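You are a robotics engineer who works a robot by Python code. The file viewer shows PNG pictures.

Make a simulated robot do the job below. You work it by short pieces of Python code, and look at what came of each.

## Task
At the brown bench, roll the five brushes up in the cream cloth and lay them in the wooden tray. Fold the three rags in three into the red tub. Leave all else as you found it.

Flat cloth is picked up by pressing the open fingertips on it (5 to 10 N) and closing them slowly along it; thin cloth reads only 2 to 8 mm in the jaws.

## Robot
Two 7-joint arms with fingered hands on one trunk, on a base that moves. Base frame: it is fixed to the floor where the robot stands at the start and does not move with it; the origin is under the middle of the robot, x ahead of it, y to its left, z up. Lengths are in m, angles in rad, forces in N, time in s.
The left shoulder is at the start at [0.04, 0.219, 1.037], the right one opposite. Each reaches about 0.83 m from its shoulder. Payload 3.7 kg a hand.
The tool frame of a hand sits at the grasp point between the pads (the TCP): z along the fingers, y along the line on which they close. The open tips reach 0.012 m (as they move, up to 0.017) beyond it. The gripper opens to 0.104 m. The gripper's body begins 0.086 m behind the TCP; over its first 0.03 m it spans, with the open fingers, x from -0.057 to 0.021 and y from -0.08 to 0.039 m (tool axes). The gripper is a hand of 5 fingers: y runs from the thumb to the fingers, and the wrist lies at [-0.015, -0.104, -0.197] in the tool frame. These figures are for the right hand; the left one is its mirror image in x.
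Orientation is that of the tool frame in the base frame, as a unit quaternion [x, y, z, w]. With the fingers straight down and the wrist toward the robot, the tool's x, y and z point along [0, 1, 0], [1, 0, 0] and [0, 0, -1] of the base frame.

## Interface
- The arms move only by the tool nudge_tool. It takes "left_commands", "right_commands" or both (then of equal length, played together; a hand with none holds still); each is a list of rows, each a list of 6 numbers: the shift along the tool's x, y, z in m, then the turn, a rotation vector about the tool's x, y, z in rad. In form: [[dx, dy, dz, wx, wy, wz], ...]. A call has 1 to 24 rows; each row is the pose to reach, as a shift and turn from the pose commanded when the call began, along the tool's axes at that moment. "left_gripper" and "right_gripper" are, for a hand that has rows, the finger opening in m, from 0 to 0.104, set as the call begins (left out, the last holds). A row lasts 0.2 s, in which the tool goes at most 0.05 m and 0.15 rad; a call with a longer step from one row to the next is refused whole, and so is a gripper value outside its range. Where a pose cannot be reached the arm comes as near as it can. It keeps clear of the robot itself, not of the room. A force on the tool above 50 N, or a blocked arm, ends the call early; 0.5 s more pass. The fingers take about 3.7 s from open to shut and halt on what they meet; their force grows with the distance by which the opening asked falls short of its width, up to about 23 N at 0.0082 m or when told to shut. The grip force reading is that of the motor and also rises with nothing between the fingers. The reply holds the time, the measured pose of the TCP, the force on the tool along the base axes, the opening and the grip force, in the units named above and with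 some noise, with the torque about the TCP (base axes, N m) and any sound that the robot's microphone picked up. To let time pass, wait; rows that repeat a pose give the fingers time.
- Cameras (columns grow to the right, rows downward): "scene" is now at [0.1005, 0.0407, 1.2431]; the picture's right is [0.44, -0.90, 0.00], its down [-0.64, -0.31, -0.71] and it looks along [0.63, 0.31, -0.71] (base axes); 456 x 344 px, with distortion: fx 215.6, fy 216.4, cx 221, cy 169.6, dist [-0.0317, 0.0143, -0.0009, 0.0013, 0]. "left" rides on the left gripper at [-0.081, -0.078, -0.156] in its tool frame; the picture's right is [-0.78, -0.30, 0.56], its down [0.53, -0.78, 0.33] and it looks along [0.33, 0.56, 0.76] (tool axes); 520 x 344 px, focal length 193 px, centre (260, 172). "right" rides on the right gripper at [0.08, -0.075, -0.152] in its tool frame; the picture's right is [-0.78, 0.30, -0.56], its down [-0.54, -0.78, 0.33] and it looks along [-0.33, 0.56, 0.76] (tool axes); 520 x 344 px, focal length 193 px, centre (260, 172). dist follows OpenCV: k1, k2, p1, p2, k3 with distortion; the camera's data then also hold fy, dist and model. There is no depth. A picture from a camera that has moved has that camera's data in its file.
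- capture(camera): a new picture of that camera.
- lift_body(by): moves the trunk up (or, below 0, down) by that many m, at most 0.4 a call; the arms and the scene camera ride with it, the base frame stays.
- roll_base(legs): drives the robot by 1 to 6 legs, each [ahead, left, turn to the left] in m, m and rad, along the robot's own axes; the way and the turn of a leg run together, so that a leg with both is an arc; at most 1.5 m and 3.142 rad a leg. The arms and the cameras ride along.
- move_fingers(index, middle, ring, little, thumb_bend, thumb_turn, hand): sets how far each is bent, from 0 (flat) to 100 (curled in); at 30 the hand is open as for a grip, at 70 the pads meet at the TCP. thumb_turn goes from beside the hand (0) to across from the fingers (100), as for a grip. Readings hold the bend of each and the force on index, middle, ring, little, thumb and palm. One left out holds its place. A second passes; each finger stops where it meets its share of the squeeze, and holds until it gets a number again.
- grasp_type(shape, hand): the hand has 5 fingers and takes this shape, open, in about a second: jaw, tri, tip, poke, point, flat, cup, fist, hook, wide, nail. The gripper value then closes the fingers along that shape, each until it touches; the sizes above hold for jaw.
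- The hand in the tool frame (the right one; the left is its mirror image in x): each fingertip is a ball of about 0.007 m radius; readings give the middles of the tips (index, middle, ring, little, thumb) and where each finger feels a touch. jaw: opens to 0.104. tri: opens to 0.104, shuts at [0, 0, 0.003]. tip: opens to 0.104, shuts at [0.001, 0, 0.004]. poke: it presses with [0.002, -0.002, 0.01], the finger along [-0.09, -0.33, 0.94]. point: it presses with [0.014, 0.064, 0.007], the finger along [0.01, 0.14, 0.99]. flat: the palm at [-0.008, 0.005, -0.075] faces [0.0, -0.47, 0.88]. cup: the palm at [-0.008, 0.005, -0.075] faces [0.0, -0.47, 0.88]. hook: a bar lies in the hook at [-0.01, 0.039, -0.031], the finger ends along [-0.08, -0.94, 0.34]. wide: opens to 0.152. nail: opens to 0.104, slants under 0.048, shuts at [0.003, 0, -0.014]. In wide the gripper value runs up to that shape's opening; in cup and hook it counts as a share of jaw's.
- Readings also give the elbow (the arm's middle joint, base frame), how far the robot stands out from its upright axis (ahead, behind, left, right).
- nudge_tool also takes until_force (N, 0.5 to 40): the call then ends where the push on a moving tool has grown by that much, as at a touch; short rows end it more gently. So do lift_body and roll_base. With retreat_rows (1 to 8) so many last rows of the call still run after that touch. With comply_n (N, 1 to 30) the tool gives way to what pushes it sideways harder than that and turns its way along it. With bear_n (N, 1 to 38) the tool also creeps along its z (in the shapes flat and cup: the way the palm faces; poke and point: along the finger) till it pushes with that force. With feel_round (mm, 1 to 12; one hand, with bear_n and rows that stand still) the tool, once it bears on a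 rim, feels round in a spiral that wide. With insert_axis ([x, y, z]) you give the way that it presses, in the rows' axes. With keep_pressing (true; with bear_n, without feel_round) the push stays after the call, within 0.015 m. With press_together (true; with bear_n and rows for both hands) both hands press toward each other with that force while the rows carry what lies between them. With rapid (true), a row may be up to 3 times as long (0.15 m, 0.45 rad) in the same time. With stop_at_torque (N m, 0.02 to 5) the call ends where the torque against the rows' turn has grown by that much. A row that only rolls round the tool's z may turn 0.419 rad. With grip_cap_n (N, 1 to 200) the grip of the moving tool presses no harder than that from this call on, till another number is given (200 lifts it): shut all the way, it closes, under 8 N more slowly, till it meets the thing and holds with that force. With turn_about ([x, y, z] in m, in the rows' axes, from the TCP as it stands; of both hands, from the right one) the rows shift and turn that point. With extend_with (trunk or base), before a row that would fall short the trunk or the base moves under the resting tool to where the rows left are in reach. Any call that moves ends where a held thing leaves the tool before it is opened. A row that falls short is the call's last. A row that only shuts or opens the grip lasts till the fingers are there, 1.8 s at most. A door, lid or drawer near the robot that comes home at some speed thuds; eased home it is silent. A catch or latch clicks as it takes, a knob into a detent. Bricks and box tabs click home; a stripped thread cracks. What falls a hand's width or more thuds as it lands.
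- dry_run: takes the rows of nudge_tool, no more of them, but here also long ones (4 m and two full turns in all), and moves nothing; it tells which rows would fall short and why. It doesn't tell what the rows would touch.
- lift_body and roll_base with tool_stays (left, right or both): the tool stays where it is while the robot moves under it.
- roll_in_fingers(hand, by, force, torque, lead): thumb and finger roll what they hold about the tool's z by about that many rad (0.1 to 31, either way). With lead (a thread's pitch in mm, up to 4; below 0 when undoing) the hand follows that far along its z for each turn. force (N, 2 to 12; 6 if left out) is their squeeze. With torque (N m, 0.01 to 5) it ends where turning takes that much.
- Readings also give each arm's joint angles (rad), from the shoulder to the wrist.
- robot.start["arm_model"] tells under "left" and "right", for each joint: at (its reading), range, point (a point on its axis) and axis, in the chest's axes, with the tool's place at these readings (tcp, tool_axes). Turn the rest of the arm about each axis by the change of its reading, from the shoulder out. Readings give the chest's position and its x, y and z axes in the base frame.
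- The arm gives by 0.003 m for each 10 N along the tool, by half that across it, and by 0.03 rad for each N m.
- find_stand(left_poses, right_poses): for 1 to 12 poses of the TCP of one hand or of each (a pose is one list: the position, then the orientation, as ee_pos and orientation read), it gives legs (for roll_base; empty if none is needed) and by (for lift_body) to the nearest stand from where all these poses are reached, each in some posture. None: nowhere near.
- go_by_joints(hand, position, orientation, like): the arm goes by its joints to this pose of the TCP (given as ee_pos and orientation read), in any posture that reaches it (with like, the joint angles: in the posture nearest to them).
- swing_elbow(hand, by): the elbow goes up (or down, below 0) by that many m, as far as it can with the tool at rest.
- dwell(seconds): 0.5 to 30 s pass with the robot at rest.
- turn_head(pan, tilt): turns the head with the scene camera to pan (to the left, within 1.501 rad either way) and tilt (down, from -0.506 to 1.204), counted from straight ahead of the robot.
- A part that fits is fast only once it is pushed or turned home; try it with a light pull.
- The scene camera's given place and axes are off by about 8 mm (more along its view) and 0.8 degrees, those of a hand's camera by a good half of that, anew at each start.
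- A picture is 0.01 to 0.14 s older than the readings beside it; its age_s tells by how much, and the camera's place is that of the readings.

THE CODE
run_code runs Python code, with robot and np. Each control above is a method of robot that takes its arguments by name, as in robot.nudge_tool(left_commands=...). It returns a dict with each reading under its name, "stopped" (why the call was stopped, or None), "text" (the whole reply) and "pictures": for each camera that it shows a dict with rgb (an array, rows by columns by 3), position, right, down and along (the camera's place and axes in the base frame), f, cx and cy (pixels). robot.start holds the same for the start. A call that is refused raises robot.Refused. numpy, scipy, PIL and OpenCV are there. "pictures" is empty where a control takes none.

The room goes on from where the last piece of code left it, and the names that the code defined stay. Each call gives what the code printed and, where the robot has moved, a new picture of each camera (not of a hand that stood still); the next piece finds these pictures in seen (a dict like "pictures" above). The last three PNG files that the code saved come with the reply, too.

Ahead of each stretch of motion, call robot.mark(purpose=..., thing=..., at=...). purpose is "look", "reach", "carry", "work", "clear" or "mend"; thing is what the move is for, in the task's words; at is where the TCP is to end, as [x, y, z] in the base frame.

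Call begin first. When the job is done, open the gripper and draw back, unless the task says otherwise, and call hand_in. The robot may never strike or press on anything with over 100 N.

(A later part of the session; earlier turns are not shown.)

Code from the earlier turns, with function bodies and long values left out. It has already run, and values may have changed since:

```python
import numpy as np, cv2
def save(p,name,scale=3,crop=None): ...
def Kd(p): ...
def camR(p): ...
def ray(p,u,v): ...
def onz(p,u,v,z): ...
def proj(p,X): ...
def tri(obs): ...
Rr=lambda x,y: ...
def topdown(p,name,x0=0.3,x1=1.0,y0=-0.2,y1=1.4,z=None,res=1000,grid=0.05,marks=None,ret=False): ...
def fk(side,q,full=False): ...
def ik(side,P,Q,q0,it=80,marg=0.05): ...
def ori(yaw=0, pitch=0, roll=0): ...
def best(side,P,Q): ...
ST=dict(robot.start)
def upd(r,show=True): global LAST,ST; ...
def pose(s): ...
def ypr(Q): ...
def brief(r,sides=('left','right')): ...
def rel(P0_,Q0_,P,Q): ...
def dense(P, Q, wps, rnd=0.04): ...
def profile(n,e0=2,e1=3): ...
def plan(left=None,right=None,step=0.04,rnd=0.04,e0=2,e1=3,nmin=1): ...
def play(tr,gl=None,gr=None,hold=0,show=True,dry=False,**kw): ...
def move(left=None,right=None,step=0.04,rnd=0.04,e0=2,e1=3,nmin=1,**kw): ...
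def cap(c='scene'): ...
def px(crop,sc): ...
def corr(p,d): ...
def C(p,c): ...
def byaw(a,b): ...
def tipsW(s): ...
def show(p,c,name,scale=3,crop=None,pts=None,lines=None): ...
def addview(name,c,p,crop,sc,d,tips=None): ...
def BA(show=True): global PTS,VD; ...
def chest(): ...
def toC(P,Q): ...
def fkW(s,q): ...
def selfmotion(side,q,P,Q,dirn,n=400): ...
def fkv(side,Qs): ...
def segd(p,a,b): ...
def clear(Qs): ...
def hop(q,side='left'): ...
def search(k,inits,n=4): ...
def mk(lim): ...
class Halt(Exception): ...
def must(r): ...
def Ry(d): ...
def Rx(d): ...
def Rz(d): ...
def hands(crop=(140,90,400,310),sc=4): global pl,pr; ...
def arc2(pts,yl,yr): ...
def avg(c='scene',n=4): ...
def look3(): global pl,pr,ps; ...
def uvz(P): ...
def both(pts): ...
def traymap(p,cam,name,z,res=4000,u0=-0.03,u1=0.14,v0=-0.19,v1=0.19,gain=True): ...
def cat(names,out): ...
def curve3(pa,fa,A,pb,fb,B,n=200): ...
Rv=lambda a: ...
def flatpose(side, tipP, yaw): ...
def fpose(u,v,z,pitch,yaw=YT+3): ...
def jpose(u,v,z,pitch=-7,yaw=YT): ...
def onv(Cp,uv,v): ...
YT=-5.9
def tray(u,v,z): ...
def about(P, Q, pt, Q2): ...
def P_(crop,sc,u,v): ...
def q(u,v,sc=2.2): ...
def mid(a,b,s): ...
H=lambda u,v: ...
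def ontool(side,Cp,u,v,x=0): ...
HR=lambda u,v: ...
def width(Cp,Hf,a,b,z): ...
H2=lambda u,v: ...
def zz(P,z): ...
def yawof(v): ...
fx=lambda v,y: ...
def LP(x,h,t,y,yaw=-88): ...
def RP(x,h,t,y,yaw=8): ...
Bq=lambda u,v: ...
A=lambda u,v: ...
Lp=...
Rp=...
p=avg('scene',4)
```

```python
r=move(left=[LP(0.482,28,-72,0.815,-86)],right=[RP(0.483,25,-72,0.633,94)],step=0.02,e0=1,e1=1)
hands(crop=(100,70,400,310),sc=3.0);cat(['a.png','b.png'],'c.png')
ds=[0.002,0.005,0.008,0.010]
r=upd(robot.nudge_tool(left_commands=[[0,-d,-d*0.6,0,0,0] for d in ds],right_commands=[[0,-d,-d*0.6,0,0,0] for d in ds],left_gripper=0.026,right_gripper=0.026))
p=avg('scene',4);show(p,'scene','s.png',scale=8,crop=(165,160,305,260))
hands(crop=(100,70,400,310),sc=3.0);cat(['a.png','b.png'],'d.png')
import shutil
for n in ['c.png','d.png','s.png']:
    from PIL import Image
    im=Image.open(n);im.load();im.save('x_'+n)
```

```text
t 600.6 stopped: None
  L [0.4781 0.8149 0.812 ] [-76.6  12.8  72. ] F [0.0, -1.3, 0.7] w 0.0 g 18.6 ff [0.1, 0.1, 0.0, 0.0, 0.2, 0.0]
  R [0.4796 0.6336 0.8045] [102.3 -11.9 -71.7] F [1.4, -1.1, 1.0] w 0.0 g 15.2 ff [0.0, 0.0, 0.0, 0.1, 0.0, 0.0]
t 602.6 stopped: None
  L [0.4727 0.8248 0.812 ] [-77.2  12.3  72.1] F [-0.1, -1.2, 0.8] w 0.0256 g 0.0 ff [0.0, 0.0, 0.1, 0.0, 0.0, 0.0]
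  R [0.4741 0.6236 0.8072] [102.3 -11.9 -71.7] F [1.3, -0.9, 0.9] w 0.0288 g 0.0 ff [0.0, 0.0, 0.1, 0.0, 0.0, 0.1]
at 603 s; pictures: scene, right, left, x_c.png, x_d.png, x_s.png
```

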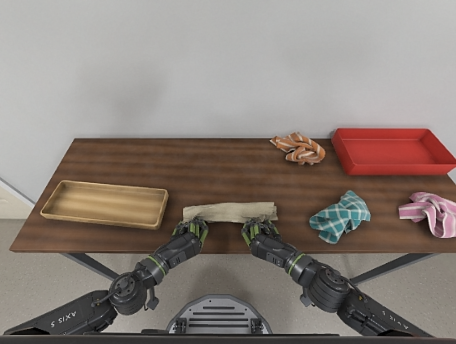

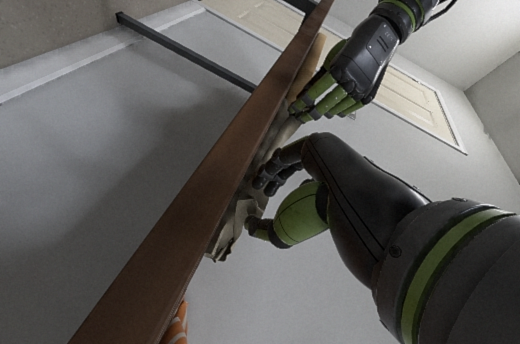

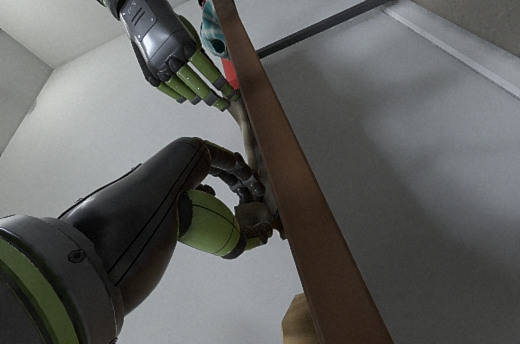

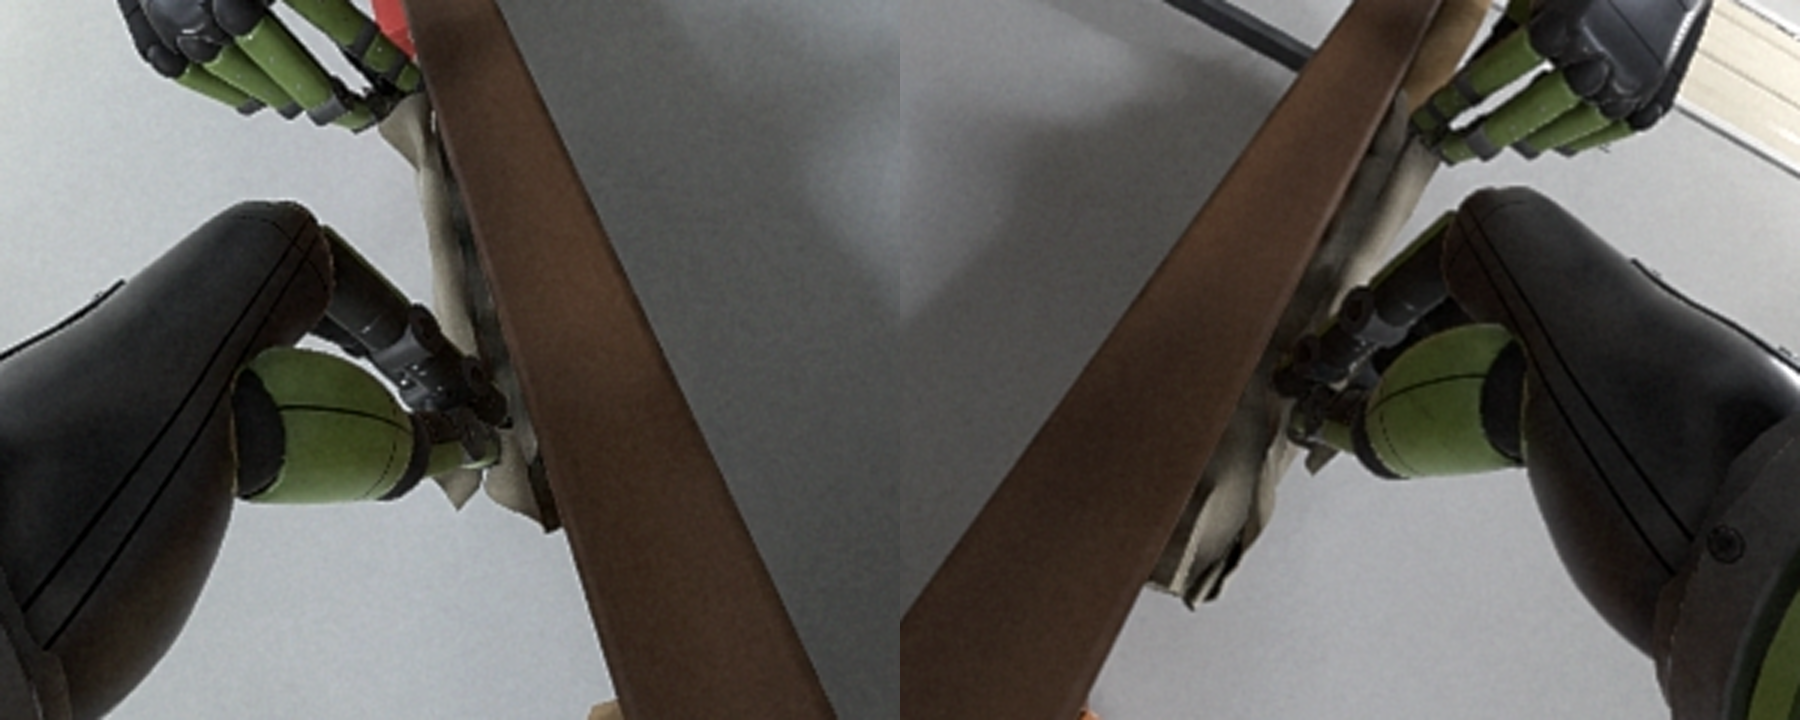

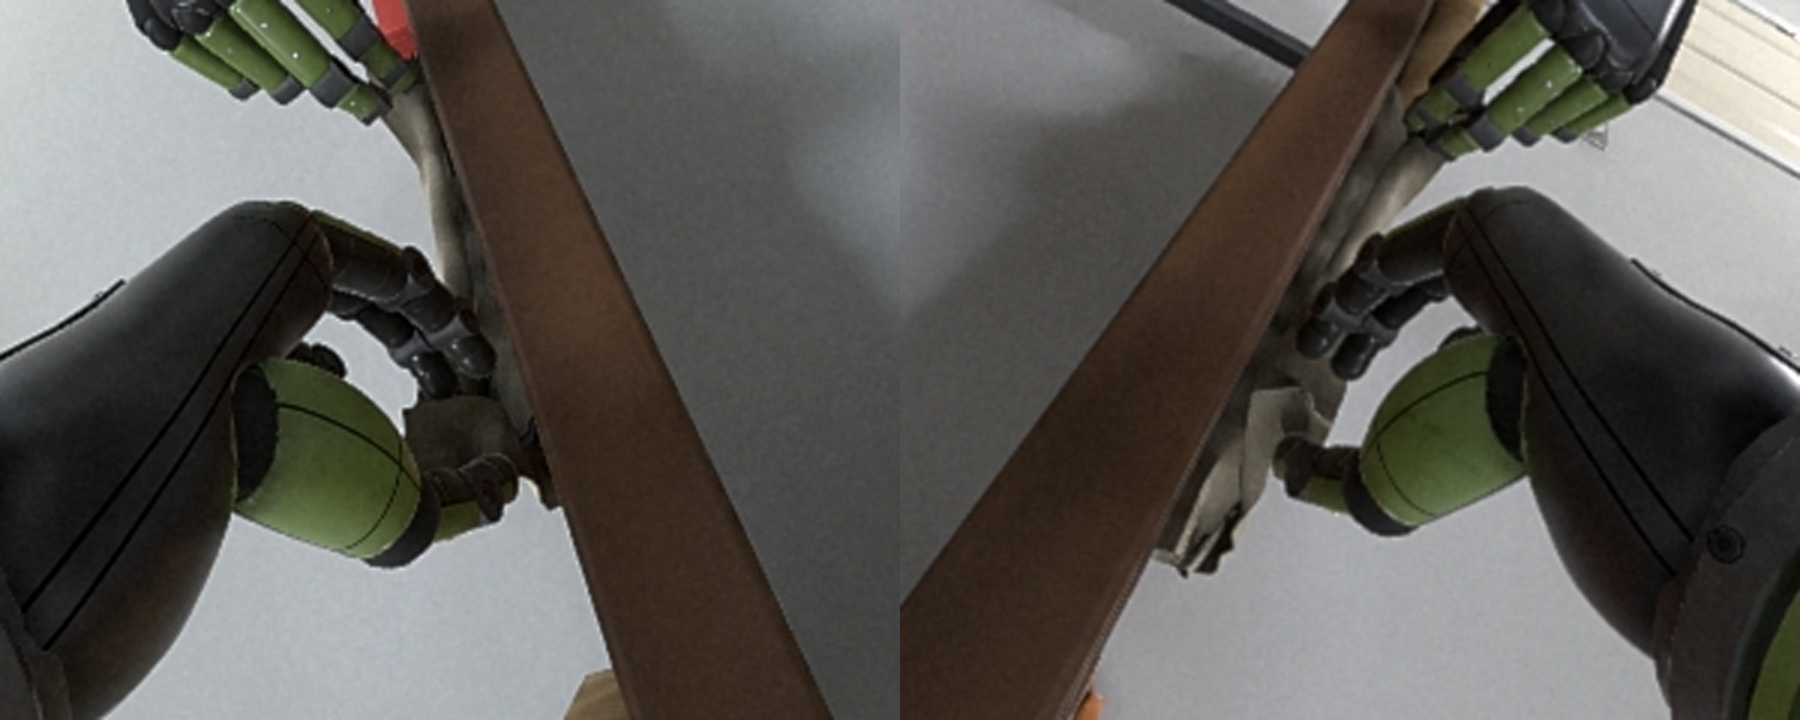

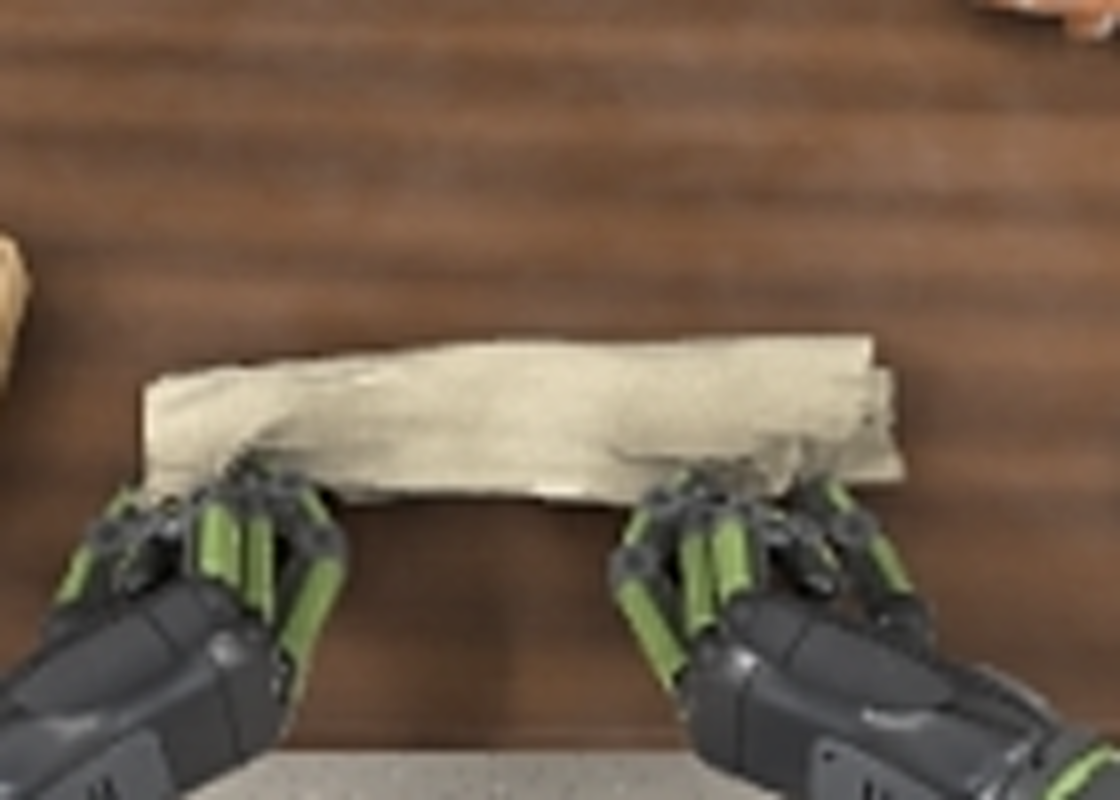

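```python
Pl,Ql=pose('left');Pr,Qr=pose('right')
robot.mark(purpose='reach',thing='roll of brushes',at=[0.505,0.84,0.80])
Lw=[(Pl+[-0.025,0.002,0.006],Ql),(np.array([0.445,0.84,0.865]),Ry(-40)@ori(-65)),(np.array([0.495,0.85,0.885]),ori(2))]
Rw=[(Pr+[-0.025,-0.002,0.006],Qr),(np.array([0.445,0.60,0.865]),Ry(-40)@ori(70)),(np.array([0.515,0.585,0.885]),ori(5))]
tr=plan(left=Lw,right=Rw,step=0.035,rnd=0.015,e0=2,e1=2)
d=play(tr,dry=True)
if 'every row' in d['text']:
    r=play(tr,gl=0.03,gr=0.03)
    p=avg('scene',6);Cs=C(p,'scene');topdown(Cs,'t.png',0.42,0.65,0.52,0.92,z=0.795,res=3000)
    pl=avg('left',4);Cl=C(pl,'left');pr=avg('right',4);Cr=C(pr,'right')
    show(pl,'left','a.png',scale=4,crop=(200,60,520,320));show(pr,'right','b.png',scale=4,crop=(0,60,320,320))
```

```text
21 rows; dry: left hand would fall short: row 9, 10, 11, 12, 13 (row 9: joint 4 at its end (1 is at the shoulder); short by 0.004 m and 0.105 rad; another posture of the arm reaches the last pose; with extend_with the robot looks for a place from which the rows are in reach)
right hand would fall short: row 10, 11, 12 (row 10: joint 4 at its end (1 is at the shoulder); short by 0.003 m and 0.052 rad; another posture of the arm reaches the last pose; with extend_with the robot looks for a place from which the rows are in reach)
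left fingertips at the last pose, as now bent (base frame): [[0.516, 0.841, 0.881
at 603 s; pictures: scene
```

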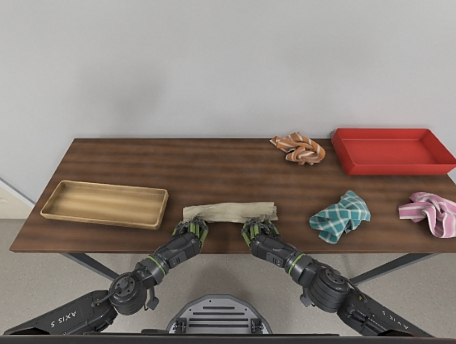

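```python
Lw=[(Pl+[-0.02,0.002,0.005],Ql),(np.array([0.462,0.835,0.855]),Ry(-45)@ori(-86)),(np.array([0.485,0.842,0.875]),Ry(-10)@ori(-65)),(np.array([0.495,0.85,0.885]),ori(2))]
Rw=[(Pr+[-0.02,-0.002,0.005],Qr),(np.array([0.464,0.61,0.855]),Ry(-45)@ori(92)),(np.array([0.495,0.597,0.875]),Ry(-10)@ori(70)),(np.array([0.515,0.585,0.885]),ori(5))]
tr=plan(left=Lw,right=Rw,step=0.038,rnd=0.012,e0=2,e1=2)
d=play(tr,dry=True)
if 'every row' in d['text']:
    r=play(tr,gl=0.03,gr=0.03)
    p=avg('scene',6);Cs=C(p,'scene');topdown(Cs,'t.png',0.42,0.65,0.52,0.92,z=0.795,res=3000)
    pl=avg('left',4);Cl=C(pl,'left');pr=avg('right',4);Cr=C(pr,'right')
    show(pl,'left','a.png',scale=4,crop=(200,60,520,320));show(pr,'right','b.png',scale=4,crop=(0,60,320,320))
```

```text
23 rows; dry: every row is in reach
left fingertips at the last pose, as now bent (base frame): [[0.516, 0.841, 0.881], [0.515, 0.859, 0.881], [0.488, 0.874, 0.942], [0.486, 0.885, 0.948], [0.474, 0.849, 0.883]]
right fingertips at the last pose, as now bent (base frame): [[0.534, 0.595, 0.881], [0.537, 0.578, 0.881], [0.511, 0.559, 0.941], [0.511, 0.547, 0.947], [0.493, 0.583, 0.882]]
t 608.4 stopped: None
  L [0.4956 0.8497 0.8849] [ 1.9 -0.1  0.1] F [0.2, 0.3, 0.5] w 0.0288 g 0.1 ff [0.0, 0.0, 0.0, 0.0, 0.0, 0.1]
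  R [0.5155 0.5854 0.8852] [ 5.2  0.2 -0.1] F [0.7, 0.2, 0.9] w 0.0308 g 0.0 ff [0.1, 0.0, 0.0, 0.1, 0.0, 0.1]
at 608 s; pictures: scene, right, left, t.png, a.png, b.png
```

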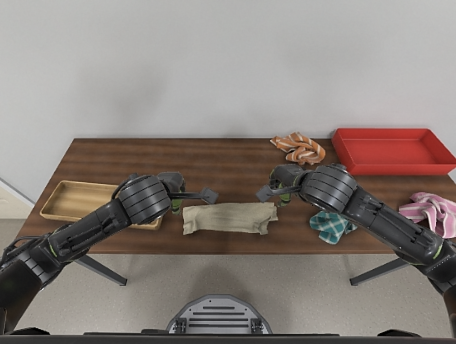

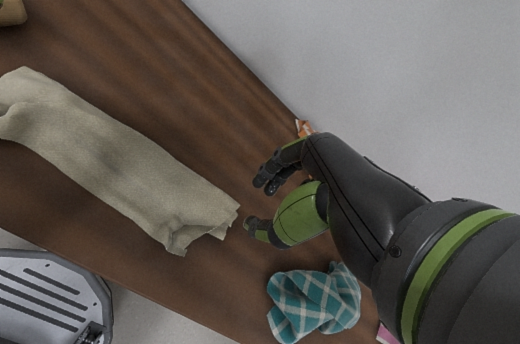

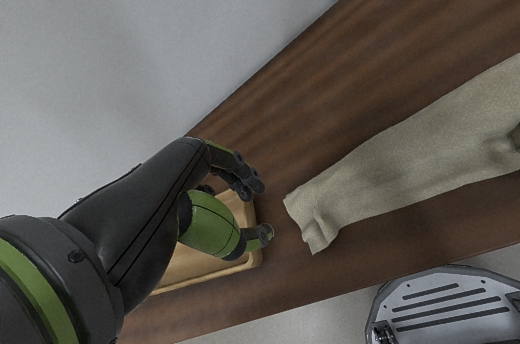

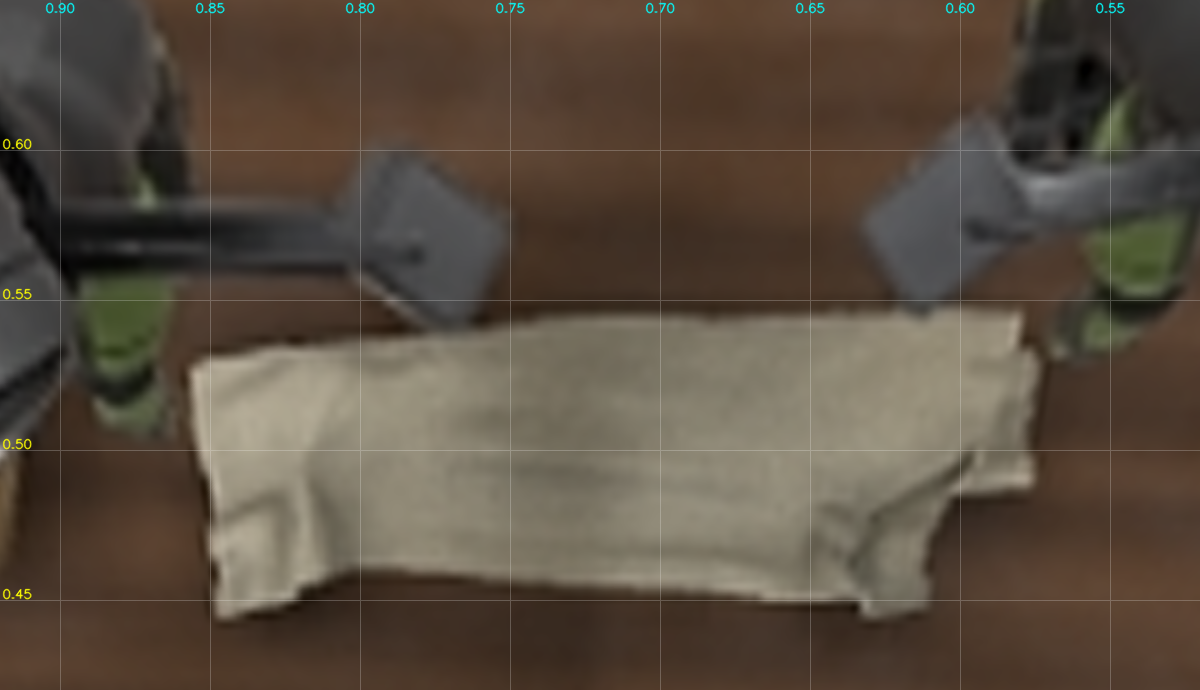

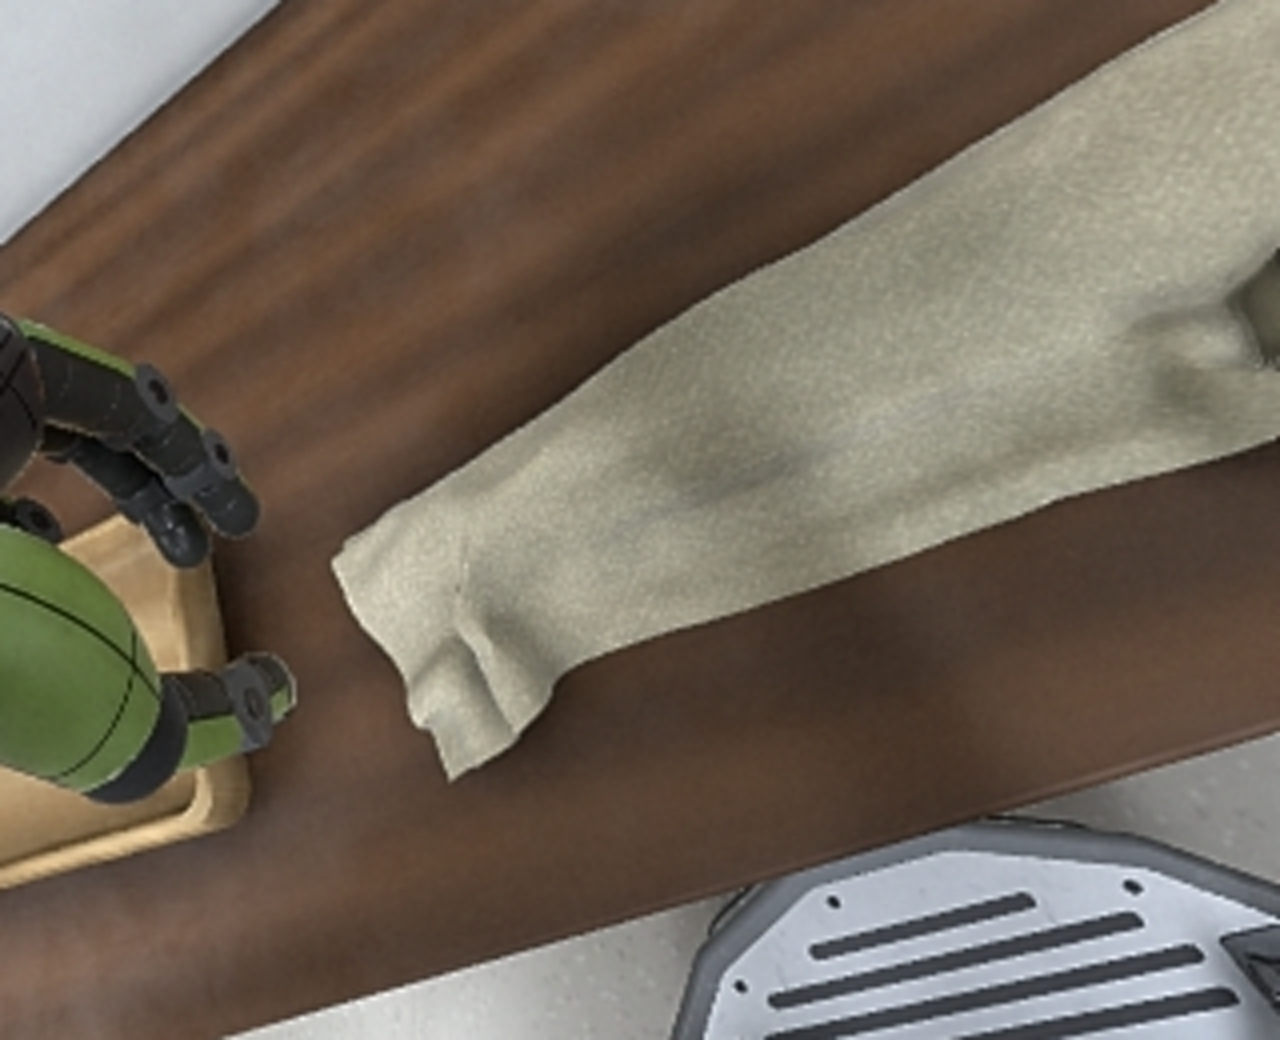

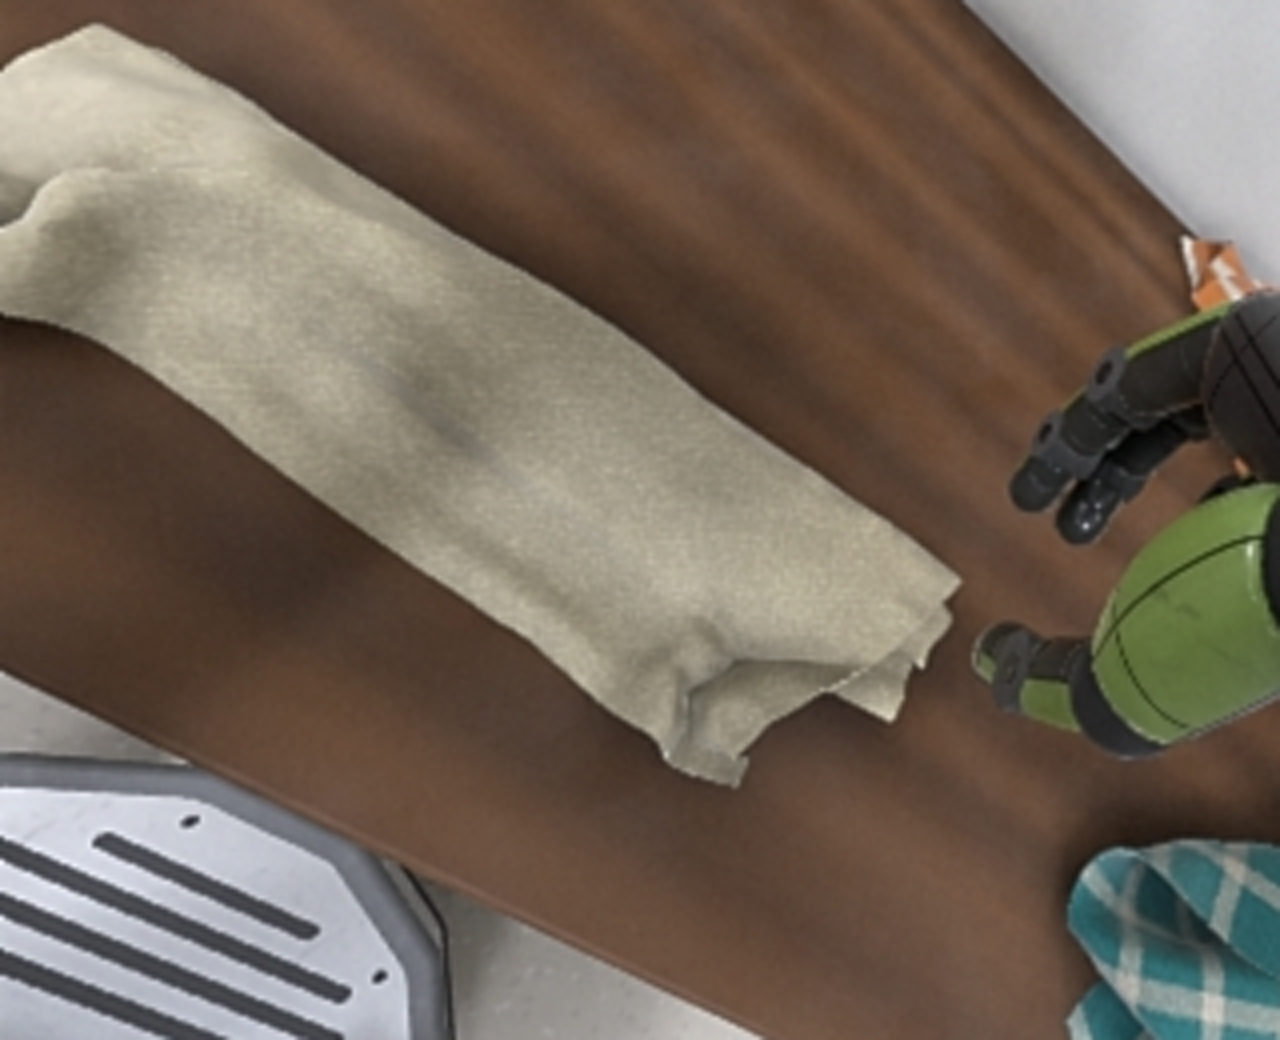

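```python
def S_(x,y,z=0.795):
    u=proj(Cs,np.array([x,y,z])); return (float(np.ravel(u)[0]),float(np.ravel(u)[1]))
A=lambda u,v:(200+u/4-.5,60+v/4-.5);Bq=lambda u,v:(u/4-.5,60+v/4-.5)
print('R near fold',tri([(Cr,*Bq(893,718)),(Cs,*S_(0.488,0.576))]))
print('R far corner',tri([(Cr,*Bq(960,580)),(Cs,*S_(0.546,0.580))]))
print('R tail corner',tri([(Cr,*Bq(738,785)),(Cs,*S_(0.447,0.611))]))
print('R tail notch',tri([(Cr,*Bq(665,752)),(Cs,*S_(0.449,0.633))]))
print('L far corner',tri([(Cl,*A(335,565)),(Cs,*S_(0.528,0.856))]),tri([(Cl,*A(335,565)),(Cr,*Bq(97,25))]))
print('L tail corner',tri([(Cl,*A(451,780)),(Cs,*S_(0.444,0.847))]))
print('L pleat top',tri([(Cl,*A(462,615)),(Cr,*Bq(60,178))]))
print('R pleat top',tri([(Cl,*A(1235,300)),(Cr,*Bq(735,662))]))
def TQ(t,yaw): return Rz(YT)@Ry(t)@ori(yaw)
def qq(Q):
    from scipy.spatial.transform import Rotation as RR
    return RR.from_matrix(Q).as_quat().tolist()
Ls=[list(tray(u,0.101,z))+qq(TQ(t,-6)) for u,z,t in [(0.08,0.87,-20),(0.08,0.83,-35),(0.055,0.80,-35)]]
Rs=[list(tray(u,-0.101,z))+qq(TQ(t,6)) for u,z,t in [(0.08,0.87,-20),(0.08,0.83,-35),(0.055,0.80,-35)]]
r=robot.find_stand(left_poses=[[float(x) for x in a] for a in Ls],right_poses=[[float(x) for x in a] for a in Rs]);print(r['text'])
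```

```text
R near fold (array([0.4895, 0.5738, 0.7937]), [0.0019, 0.0019])
R far corner (array([0.5133, 0.5958, 0.8556]), [0.0015, 0.0015])
R tail corner (array([0.4531, 0.6046, 0.7798]), [0.0029, 0.0029])
R tail notch (array([0.4508, 0.6294, 0.7895]), [0.0026, 0.0026])
L far corner (array([0.535 , 0.8586, 0.7824]), [0.0003, 0.0003]) (array([0.5321, 0.8558, 0.79  ]), [0.0002, 0.0002])
L tail corner (array([0.4541, 0.852 , 0.7696]), [0.0005, 0.0005])
L pleat top (array([0.4906, 0.8173, 0.8043]), [0.0003, 0.0003])
R pleat top (array([0.4845, 0.6229, 0.777 ]), [0.0012, 0.0012])
legs: [[0.075, 0.15, 0.0]]
by: 0.0
at 608 s; pictures: scene
```

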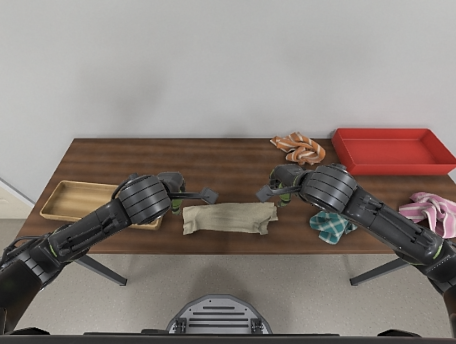

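```python
def ps(P,Q): return [float(x) for x in list(P)+qq(Q)]
for t in (-35,-28,-20):
    Ls=[ps([0.50,0.816,0.793],ori(-3)),ps([0.50,0.816,0.88],ori(-3))]+[ps(tray(u,0.101,z),TQ(t_,-6)) for u,z,t_ in [(0.08,0.87,t*0.6),(0.08,0.83,t),(0.055,0.80,t)]]
    Rs=[ps([0.515,0.614,0.793],ori(9)),ps([0.515,0.614,0.88],ori(9))]+[ps(tray(u,-0.101,z),TQ(t_,6)) for u,z,t_ in [(0.08,0.87,t*0.6),(0.08,0.83,t),(0.055,0.80,t)]]
    r=robot.find_stand(left_poses=Ls,right_poses=Rs);print(t,r['text'])
print(ST['robot x, y, heading'],ST['stands out'],ST['trunk travel left (down, up)'])
```

```text
-35 legs: [[0.0, 0.075, 0.0]]
by: -0.3
-28 legs: [[0.0, 0.075, 0.0]]
by: -0.3
-20 legs: [[0.0, 0.075, 0.0]]
by: -0.3
[0.1169, 0.7491, -0.007] [0.46, 0.33, 0.44, 0.51] [-0.416, 0.055]
at 608 s; pictures: scene
```

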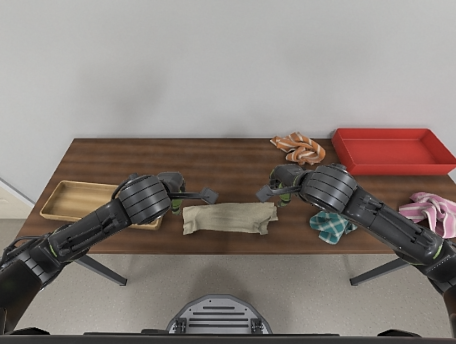

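```python
def path(D,t,pick=True):
    D=np.array(D)
    Lw=[(np.array([0.50,0.816,0.87])-D,ori(-3)),(np.array([0.50,0.816,0.793])-D,ori(-3)),(np.array([0.50,0.816,0.88])-D,ori(-3))] if pick else []
    Rw=[(np.array([0.515,0.614,0.87])-D,ori(9)),(np.array([0.515,0.614,0.793])-D,ori(9)),(np.array([0.515,0.614,0.88])-D,ori(9))] if pick else []
    for u,z,t_ in [(0.08,0.87,t*0.6),(0.08,0.83,t),(0.055,0.80,t)]:
        Lw.append((tray(u,0.101,z)-D,TQ(t_,-6)));Rw.append((tray(u,-0.101,z)-D,TQ(t_,6)))
    return Lw,Rw
def dry(Lw=None,Rw=None):
    kw={}
    from scipy.spatial.transform import Rotation as RR
    for s,W in (('left',Lw),('right',Rw)):
        if W is None: continue
        P,Q=pose(s)
        kw[s+'_commands']=[[float(x) for x in list(Q.T@(p_-P))+list(RR.from_matrix(Q.T@q_).as_rotvec())] for p_,q_ in W]
    t=robot.dry_run(**kw)['text']
    return '\n'.join(l[:260] for l in t.split('\n') if 'fingertips' not in l)
for D,t,pk in [((0,0.15,0),-30,True),((0,0.19,0),-30,True),((0,0.24,0),-30,True),((0,0.30,0),-30,False),((-0.03,0.33,0),-35,False)]:
    print(D,t,pk,dry(*path(D,t,pk)))
```

```text
(0, 0.15, 0) -30 True every row is in reach
(0, 0.19, 0) -30 True every row is in reach
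(0, 0.24, 0) -30 True every row is in reach
(0, 0.3, 0) -30 False every row is in reach
(-0.03, 0.33, 0) -35 False every row is in reach
at 608 s; pictures: scene
```

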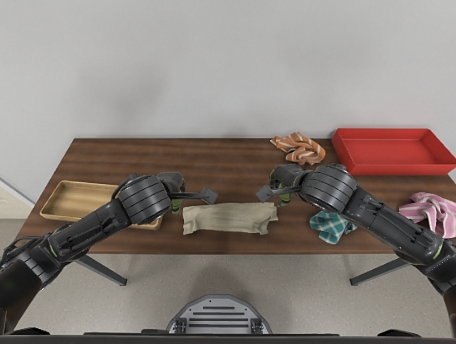

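```python
for D,t,pk in [((0,0.0,0),-30,True),((0,0.0,0),-20,True),((0,0.08,0),-30,True),((0,0.12,0),-35,True),((0,0.17,0),-40,True)]:
    print(D,t,pk,dry(*path(D,t,pk)))
```

```text
(0, 0.0, 0) -30 True right hand would fall short: row 4, 5, 6 (row 4: the arm would meet the robot's body; short by 0.032 m and 0.035 rad; no clear posture reaches the last pose from here; it does with the base 0.0 m ahead and 0.1 to the left; it does with the tool turned by [0.45
(0, 0.0, 0) -20 True right hand would fall short: row 4, 5, 6 (row 4: the arm would meet the robot's body; short by 0.028 m and 0.017 rad; no clear posture reaches the last pose from here; it does with the base 0.0 m ahead and 0.1 to the left; it does with the tool turned by [0.48
(0, 0.08, 0) -30 True every row is in reach
(0, 0.12, 0) -35 True every row is in reach
(0, 0.17, 0) -40 True every row is in reach
at 608 s; pictures: scene
```

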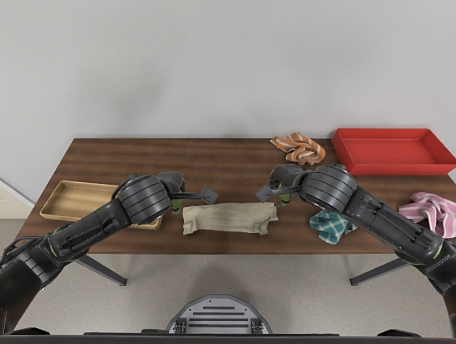

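```python
robot.mark(purpose='reach',thing='roll of brushes',at=[0.50,0.816,0.793])
r=upd(robot.roll_base(legs=[[0,0.17,0]],tool_stays='both'))
print(ST['robot x, y, heading'],ST['left_elbow'],ST['right_elbow'])
print(dry(*path((0,0,0),-38,True)))
p=avg('scene',6);Cs=C(p,'scene');topdown(Cs,'t.png',0.42,0.68,0.52,1.32,z=0.795,res=1600)
```

```text
t 612.3 stopped: None
  L [0.4947 0.8492 0.8854] [ 2.1 -0.2  0.2] F [0.3, 0.5, 0.6] w 0.0288 g 0.1 ff [0.0, 0.1, 0.0, 0.1, 0.0, 0.0]
  R [0.5158 0.5843 0.8845] [ 4.9 -0.2  0. ] F [0.0, 0.1, 0.7] w 0.0308 g 0.2 ff [0.0, 0.1, 0.0, 0.0, 0.0, 0.0]
[0.1218, 0.9153, 0.0] [0.3909, 1.127, 0.959] [0.184, 0.3838, 1.1361]
every row is in reach
at 612 s; pictures: scene, t.png
```

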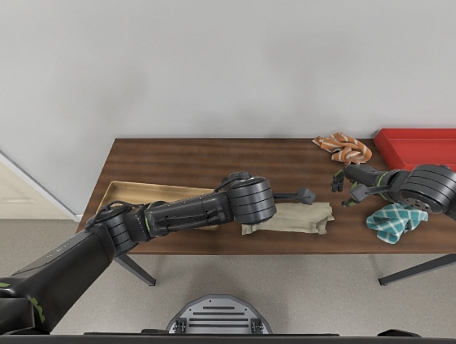

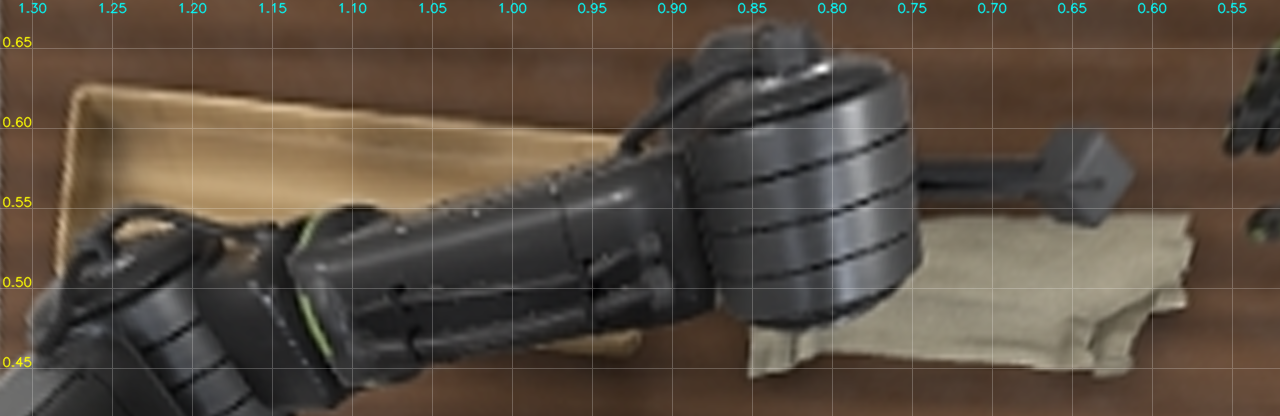

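```python
r=move(left=[(np.array([0.506,0.816,0.838]),ori(-2))],right=[(np.array([0.515,0.614,0.836]),ori(8))],step=0.012,gl=0.066,gr=0.066,e0=2,e1=2,hold=1)
print(ST['left_elbow'],ST['right_elbow'])
pl=avg('left',4);Cl=C(pl,'left');pr=avg('right',4);Cr=C(pr,'right')
show(pl,'left','a.png',scale=4,crop=(160,90,460,320));show(pr,'right','b.png',scale=4,crop=(60,90,360,320))
```

```text
t 614.2 stopped: None
  L [0.5059 0.8152 0.8379] [-1.9 -0.2 -0.2] F [0.4, 0.5, 0.6] w 0.0662 g 0.0 ff [0.0, 0.0, 0.1, 0.1, 0.0, 0.0]
  R [0.5145 0.6131 0.8358] [ 7.9 -0.2  0. ] F [0.2, -0.3, 0.9] w 0.064 g 0.0 ff [0.0, 0.2, 0.0, 0.0, 0.1, 0.0]
[0.3819, 1.116, 0.95] [0.192, 0.3981, 1.0799]
at 614 s; pictures: scene, right, left, a.png, b.png
```

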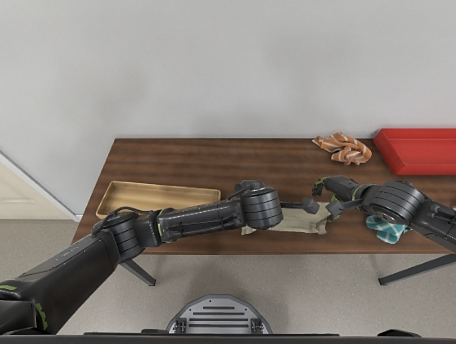

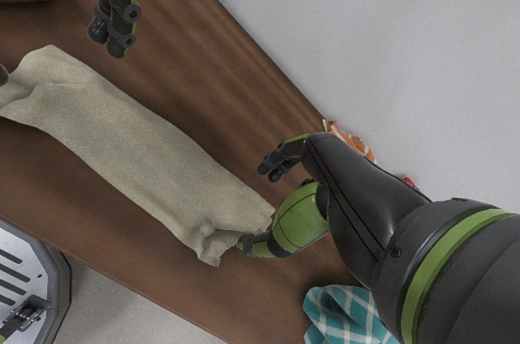

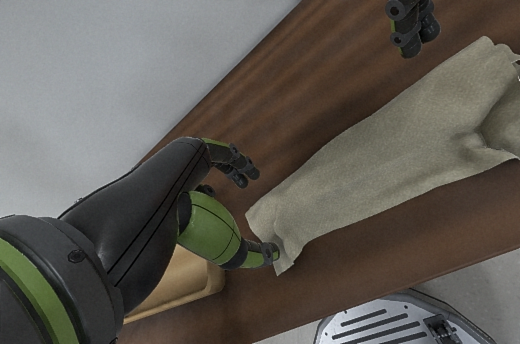

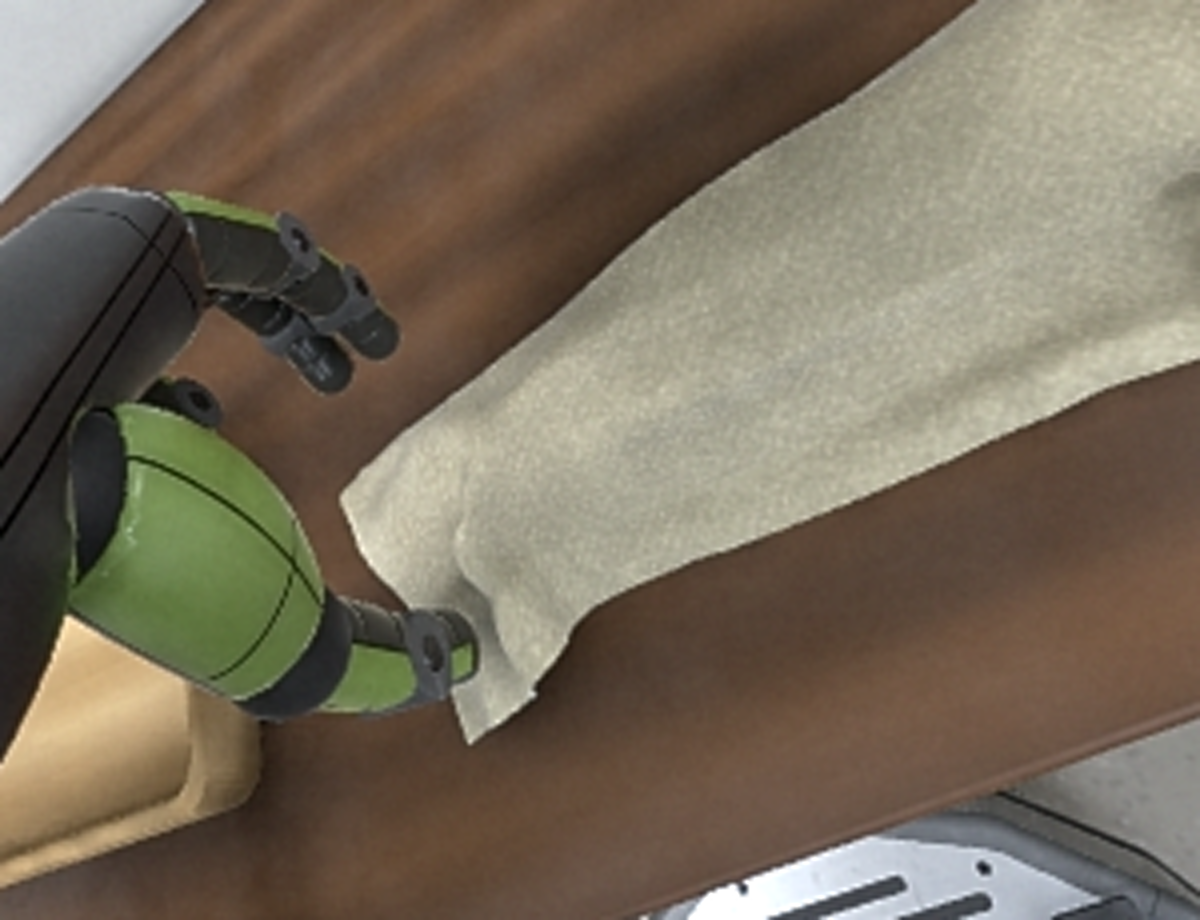

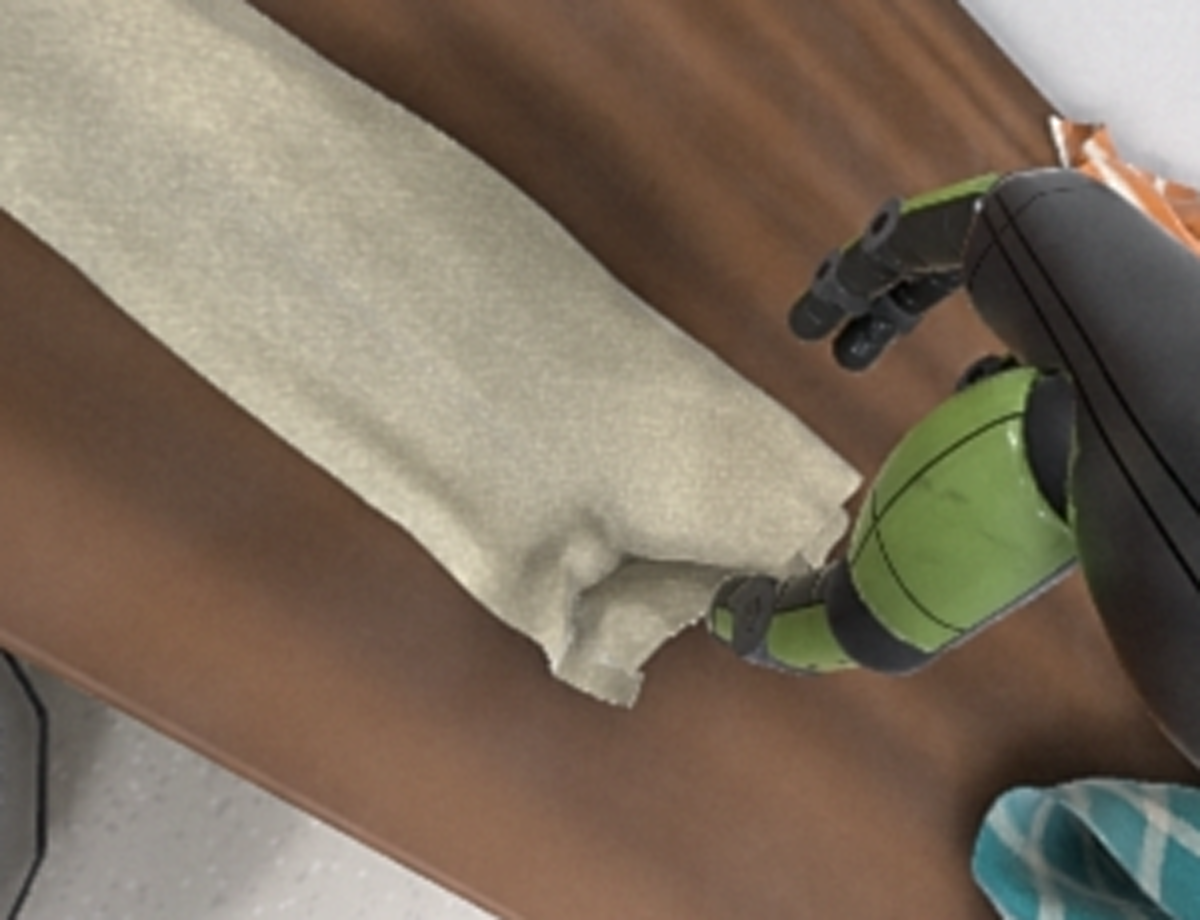

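```python
A=lambda u,v:(160+u/4-.5,90+v/4-.5);Bq=lambda u,v:(60+u/4-.5,90+v/4-.5)
print('L far',[np.round(onz(Cl,*A(*a),0.795),4) for a in [(340,495),(400,432),(480,370),(560,305),(680,200),(850,95)]])
print('R far',[np.round(onz(Cr,*Bq(*a),0.793),4) for a in [(862,478),(750,382),(620,280),(500,170),(370,88)]])
print('L tail',[np.round(onz(Cl,*A(*a),0.785),4) for a in [(471,743),(595,607),(800,525),(1100,392)]])
print('R tail',[np.round(onz(Cr,*Bq(*a),0.782),4) for a in [(632,706),(552,670),(400,525),(200,375)]])
print(tipsW('left')[[0,1,4]],tipsW('right')[[0,1,4]])
```

```text
L far [array([0.5323, 0.8547, 0.795 ]), array([0.539 , 0.8266, 0.795 ]), array([0.5412, 0.794 , 0.795 ]), array([0.5441, 0.7633, 0.795 ]), array([0.5501, 0.7197, 0.795 ]), array([0.5466, 0.672 , 0.795 ])]
R far [array([0.5466, 0.5719, 0.793 ]), array([0.5476, 0.6228, 0.793 ]), array([0.5462, 0.6743, 0.793 ]), array([0.5491, 0.7202, 0.793 ]), array([0.5427, 0.7579, 0.793 ])]
L tail [array([0.4529, 0.8452, 0.785 ]), array([0.4685, 0.797 , 0.785 ]), array([0.4633, 0.7429, 0.785 ]), array([0.4594, 0.6788, 0.785 ])]
R tail [array([0.4532, 0.6017, 0.782 ]), array([0.4502, 0.6255, 0.782 ]), array([0.4588, 0.6774, 0.782 ]), array([0.4618, 0.7329, 0.782 ])]
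[[0.5456 0.8049 0.834 ]
 [0.5471 0.8227 0.8336]
 [0.4647 0.8166 0.835 ]] [[0.5528 0.6269 0.8313]
 [0.5553 0.6092 0.832 ]
 [0.4736 0.6078 0.8324]]
at 614 s; pictures: none, as the robot has not moved
```

```python
r=move(left=[(np.array([0.509,0.814,0.799]),ori(-3))],right=[(np.array([0.518,0.615,0.796]),ori(9))],step=0.008,e0=1,e1=2)
print(ST['left_elbow'])
r=upd(robot.nudge_tool(left_commands=[[0]*6]*6,right_commands=[[0]*6]*6,bear_n=3))
pl=avg('left',4);Cl=C(pl,'left');pr=avg('right',4);Cr=C(pr,'right')
show(pl,'left','a.png',scale=4,crop=(160,90,460,320));show(pr,'right','b.png',scale=4,crop=(60,90,360,320))
```

```text
t 616.0 stopped: None
  L [0.5094 0.8148 0.7994] [-3.   0.2 -0.2] F [0.1, 0.2, 0.7] w 0.0662 g 0.0 ff [0.0, 0.0, 0.1, 0.1, 0.1, 0.1]
  R [0.5187 0.6157 0.797 ] [9.2 0.2 0.1] F [0.4, 0.3, 0.8] w 0.064 g 0.0 ff [0.0, 0.0, 0.0, 0.0, 0.1, 0.0]
[0.374, 1.124, 0.9418]
t 617.5 stopped: None
  L [0.5097 0.8149 0.795 ] [-3.   0.2 -0.1] F [0.5, 0.4, 2.1] w 0.0662 g 0.1 ff [0.0, 1.4, 0.0, 0.1, 0.1, 0.1]
  R [0.5181 0.616  0.7931] [9.2 0.2 0.1] F [0.4, -0.3, 1.0] w 0.064 g 0.1 ff [0.0, 0.1, 0.0, 0.0, 0.0, 0.0]
at 618 s; pictures: scene, right, left, a.png, b.png
```

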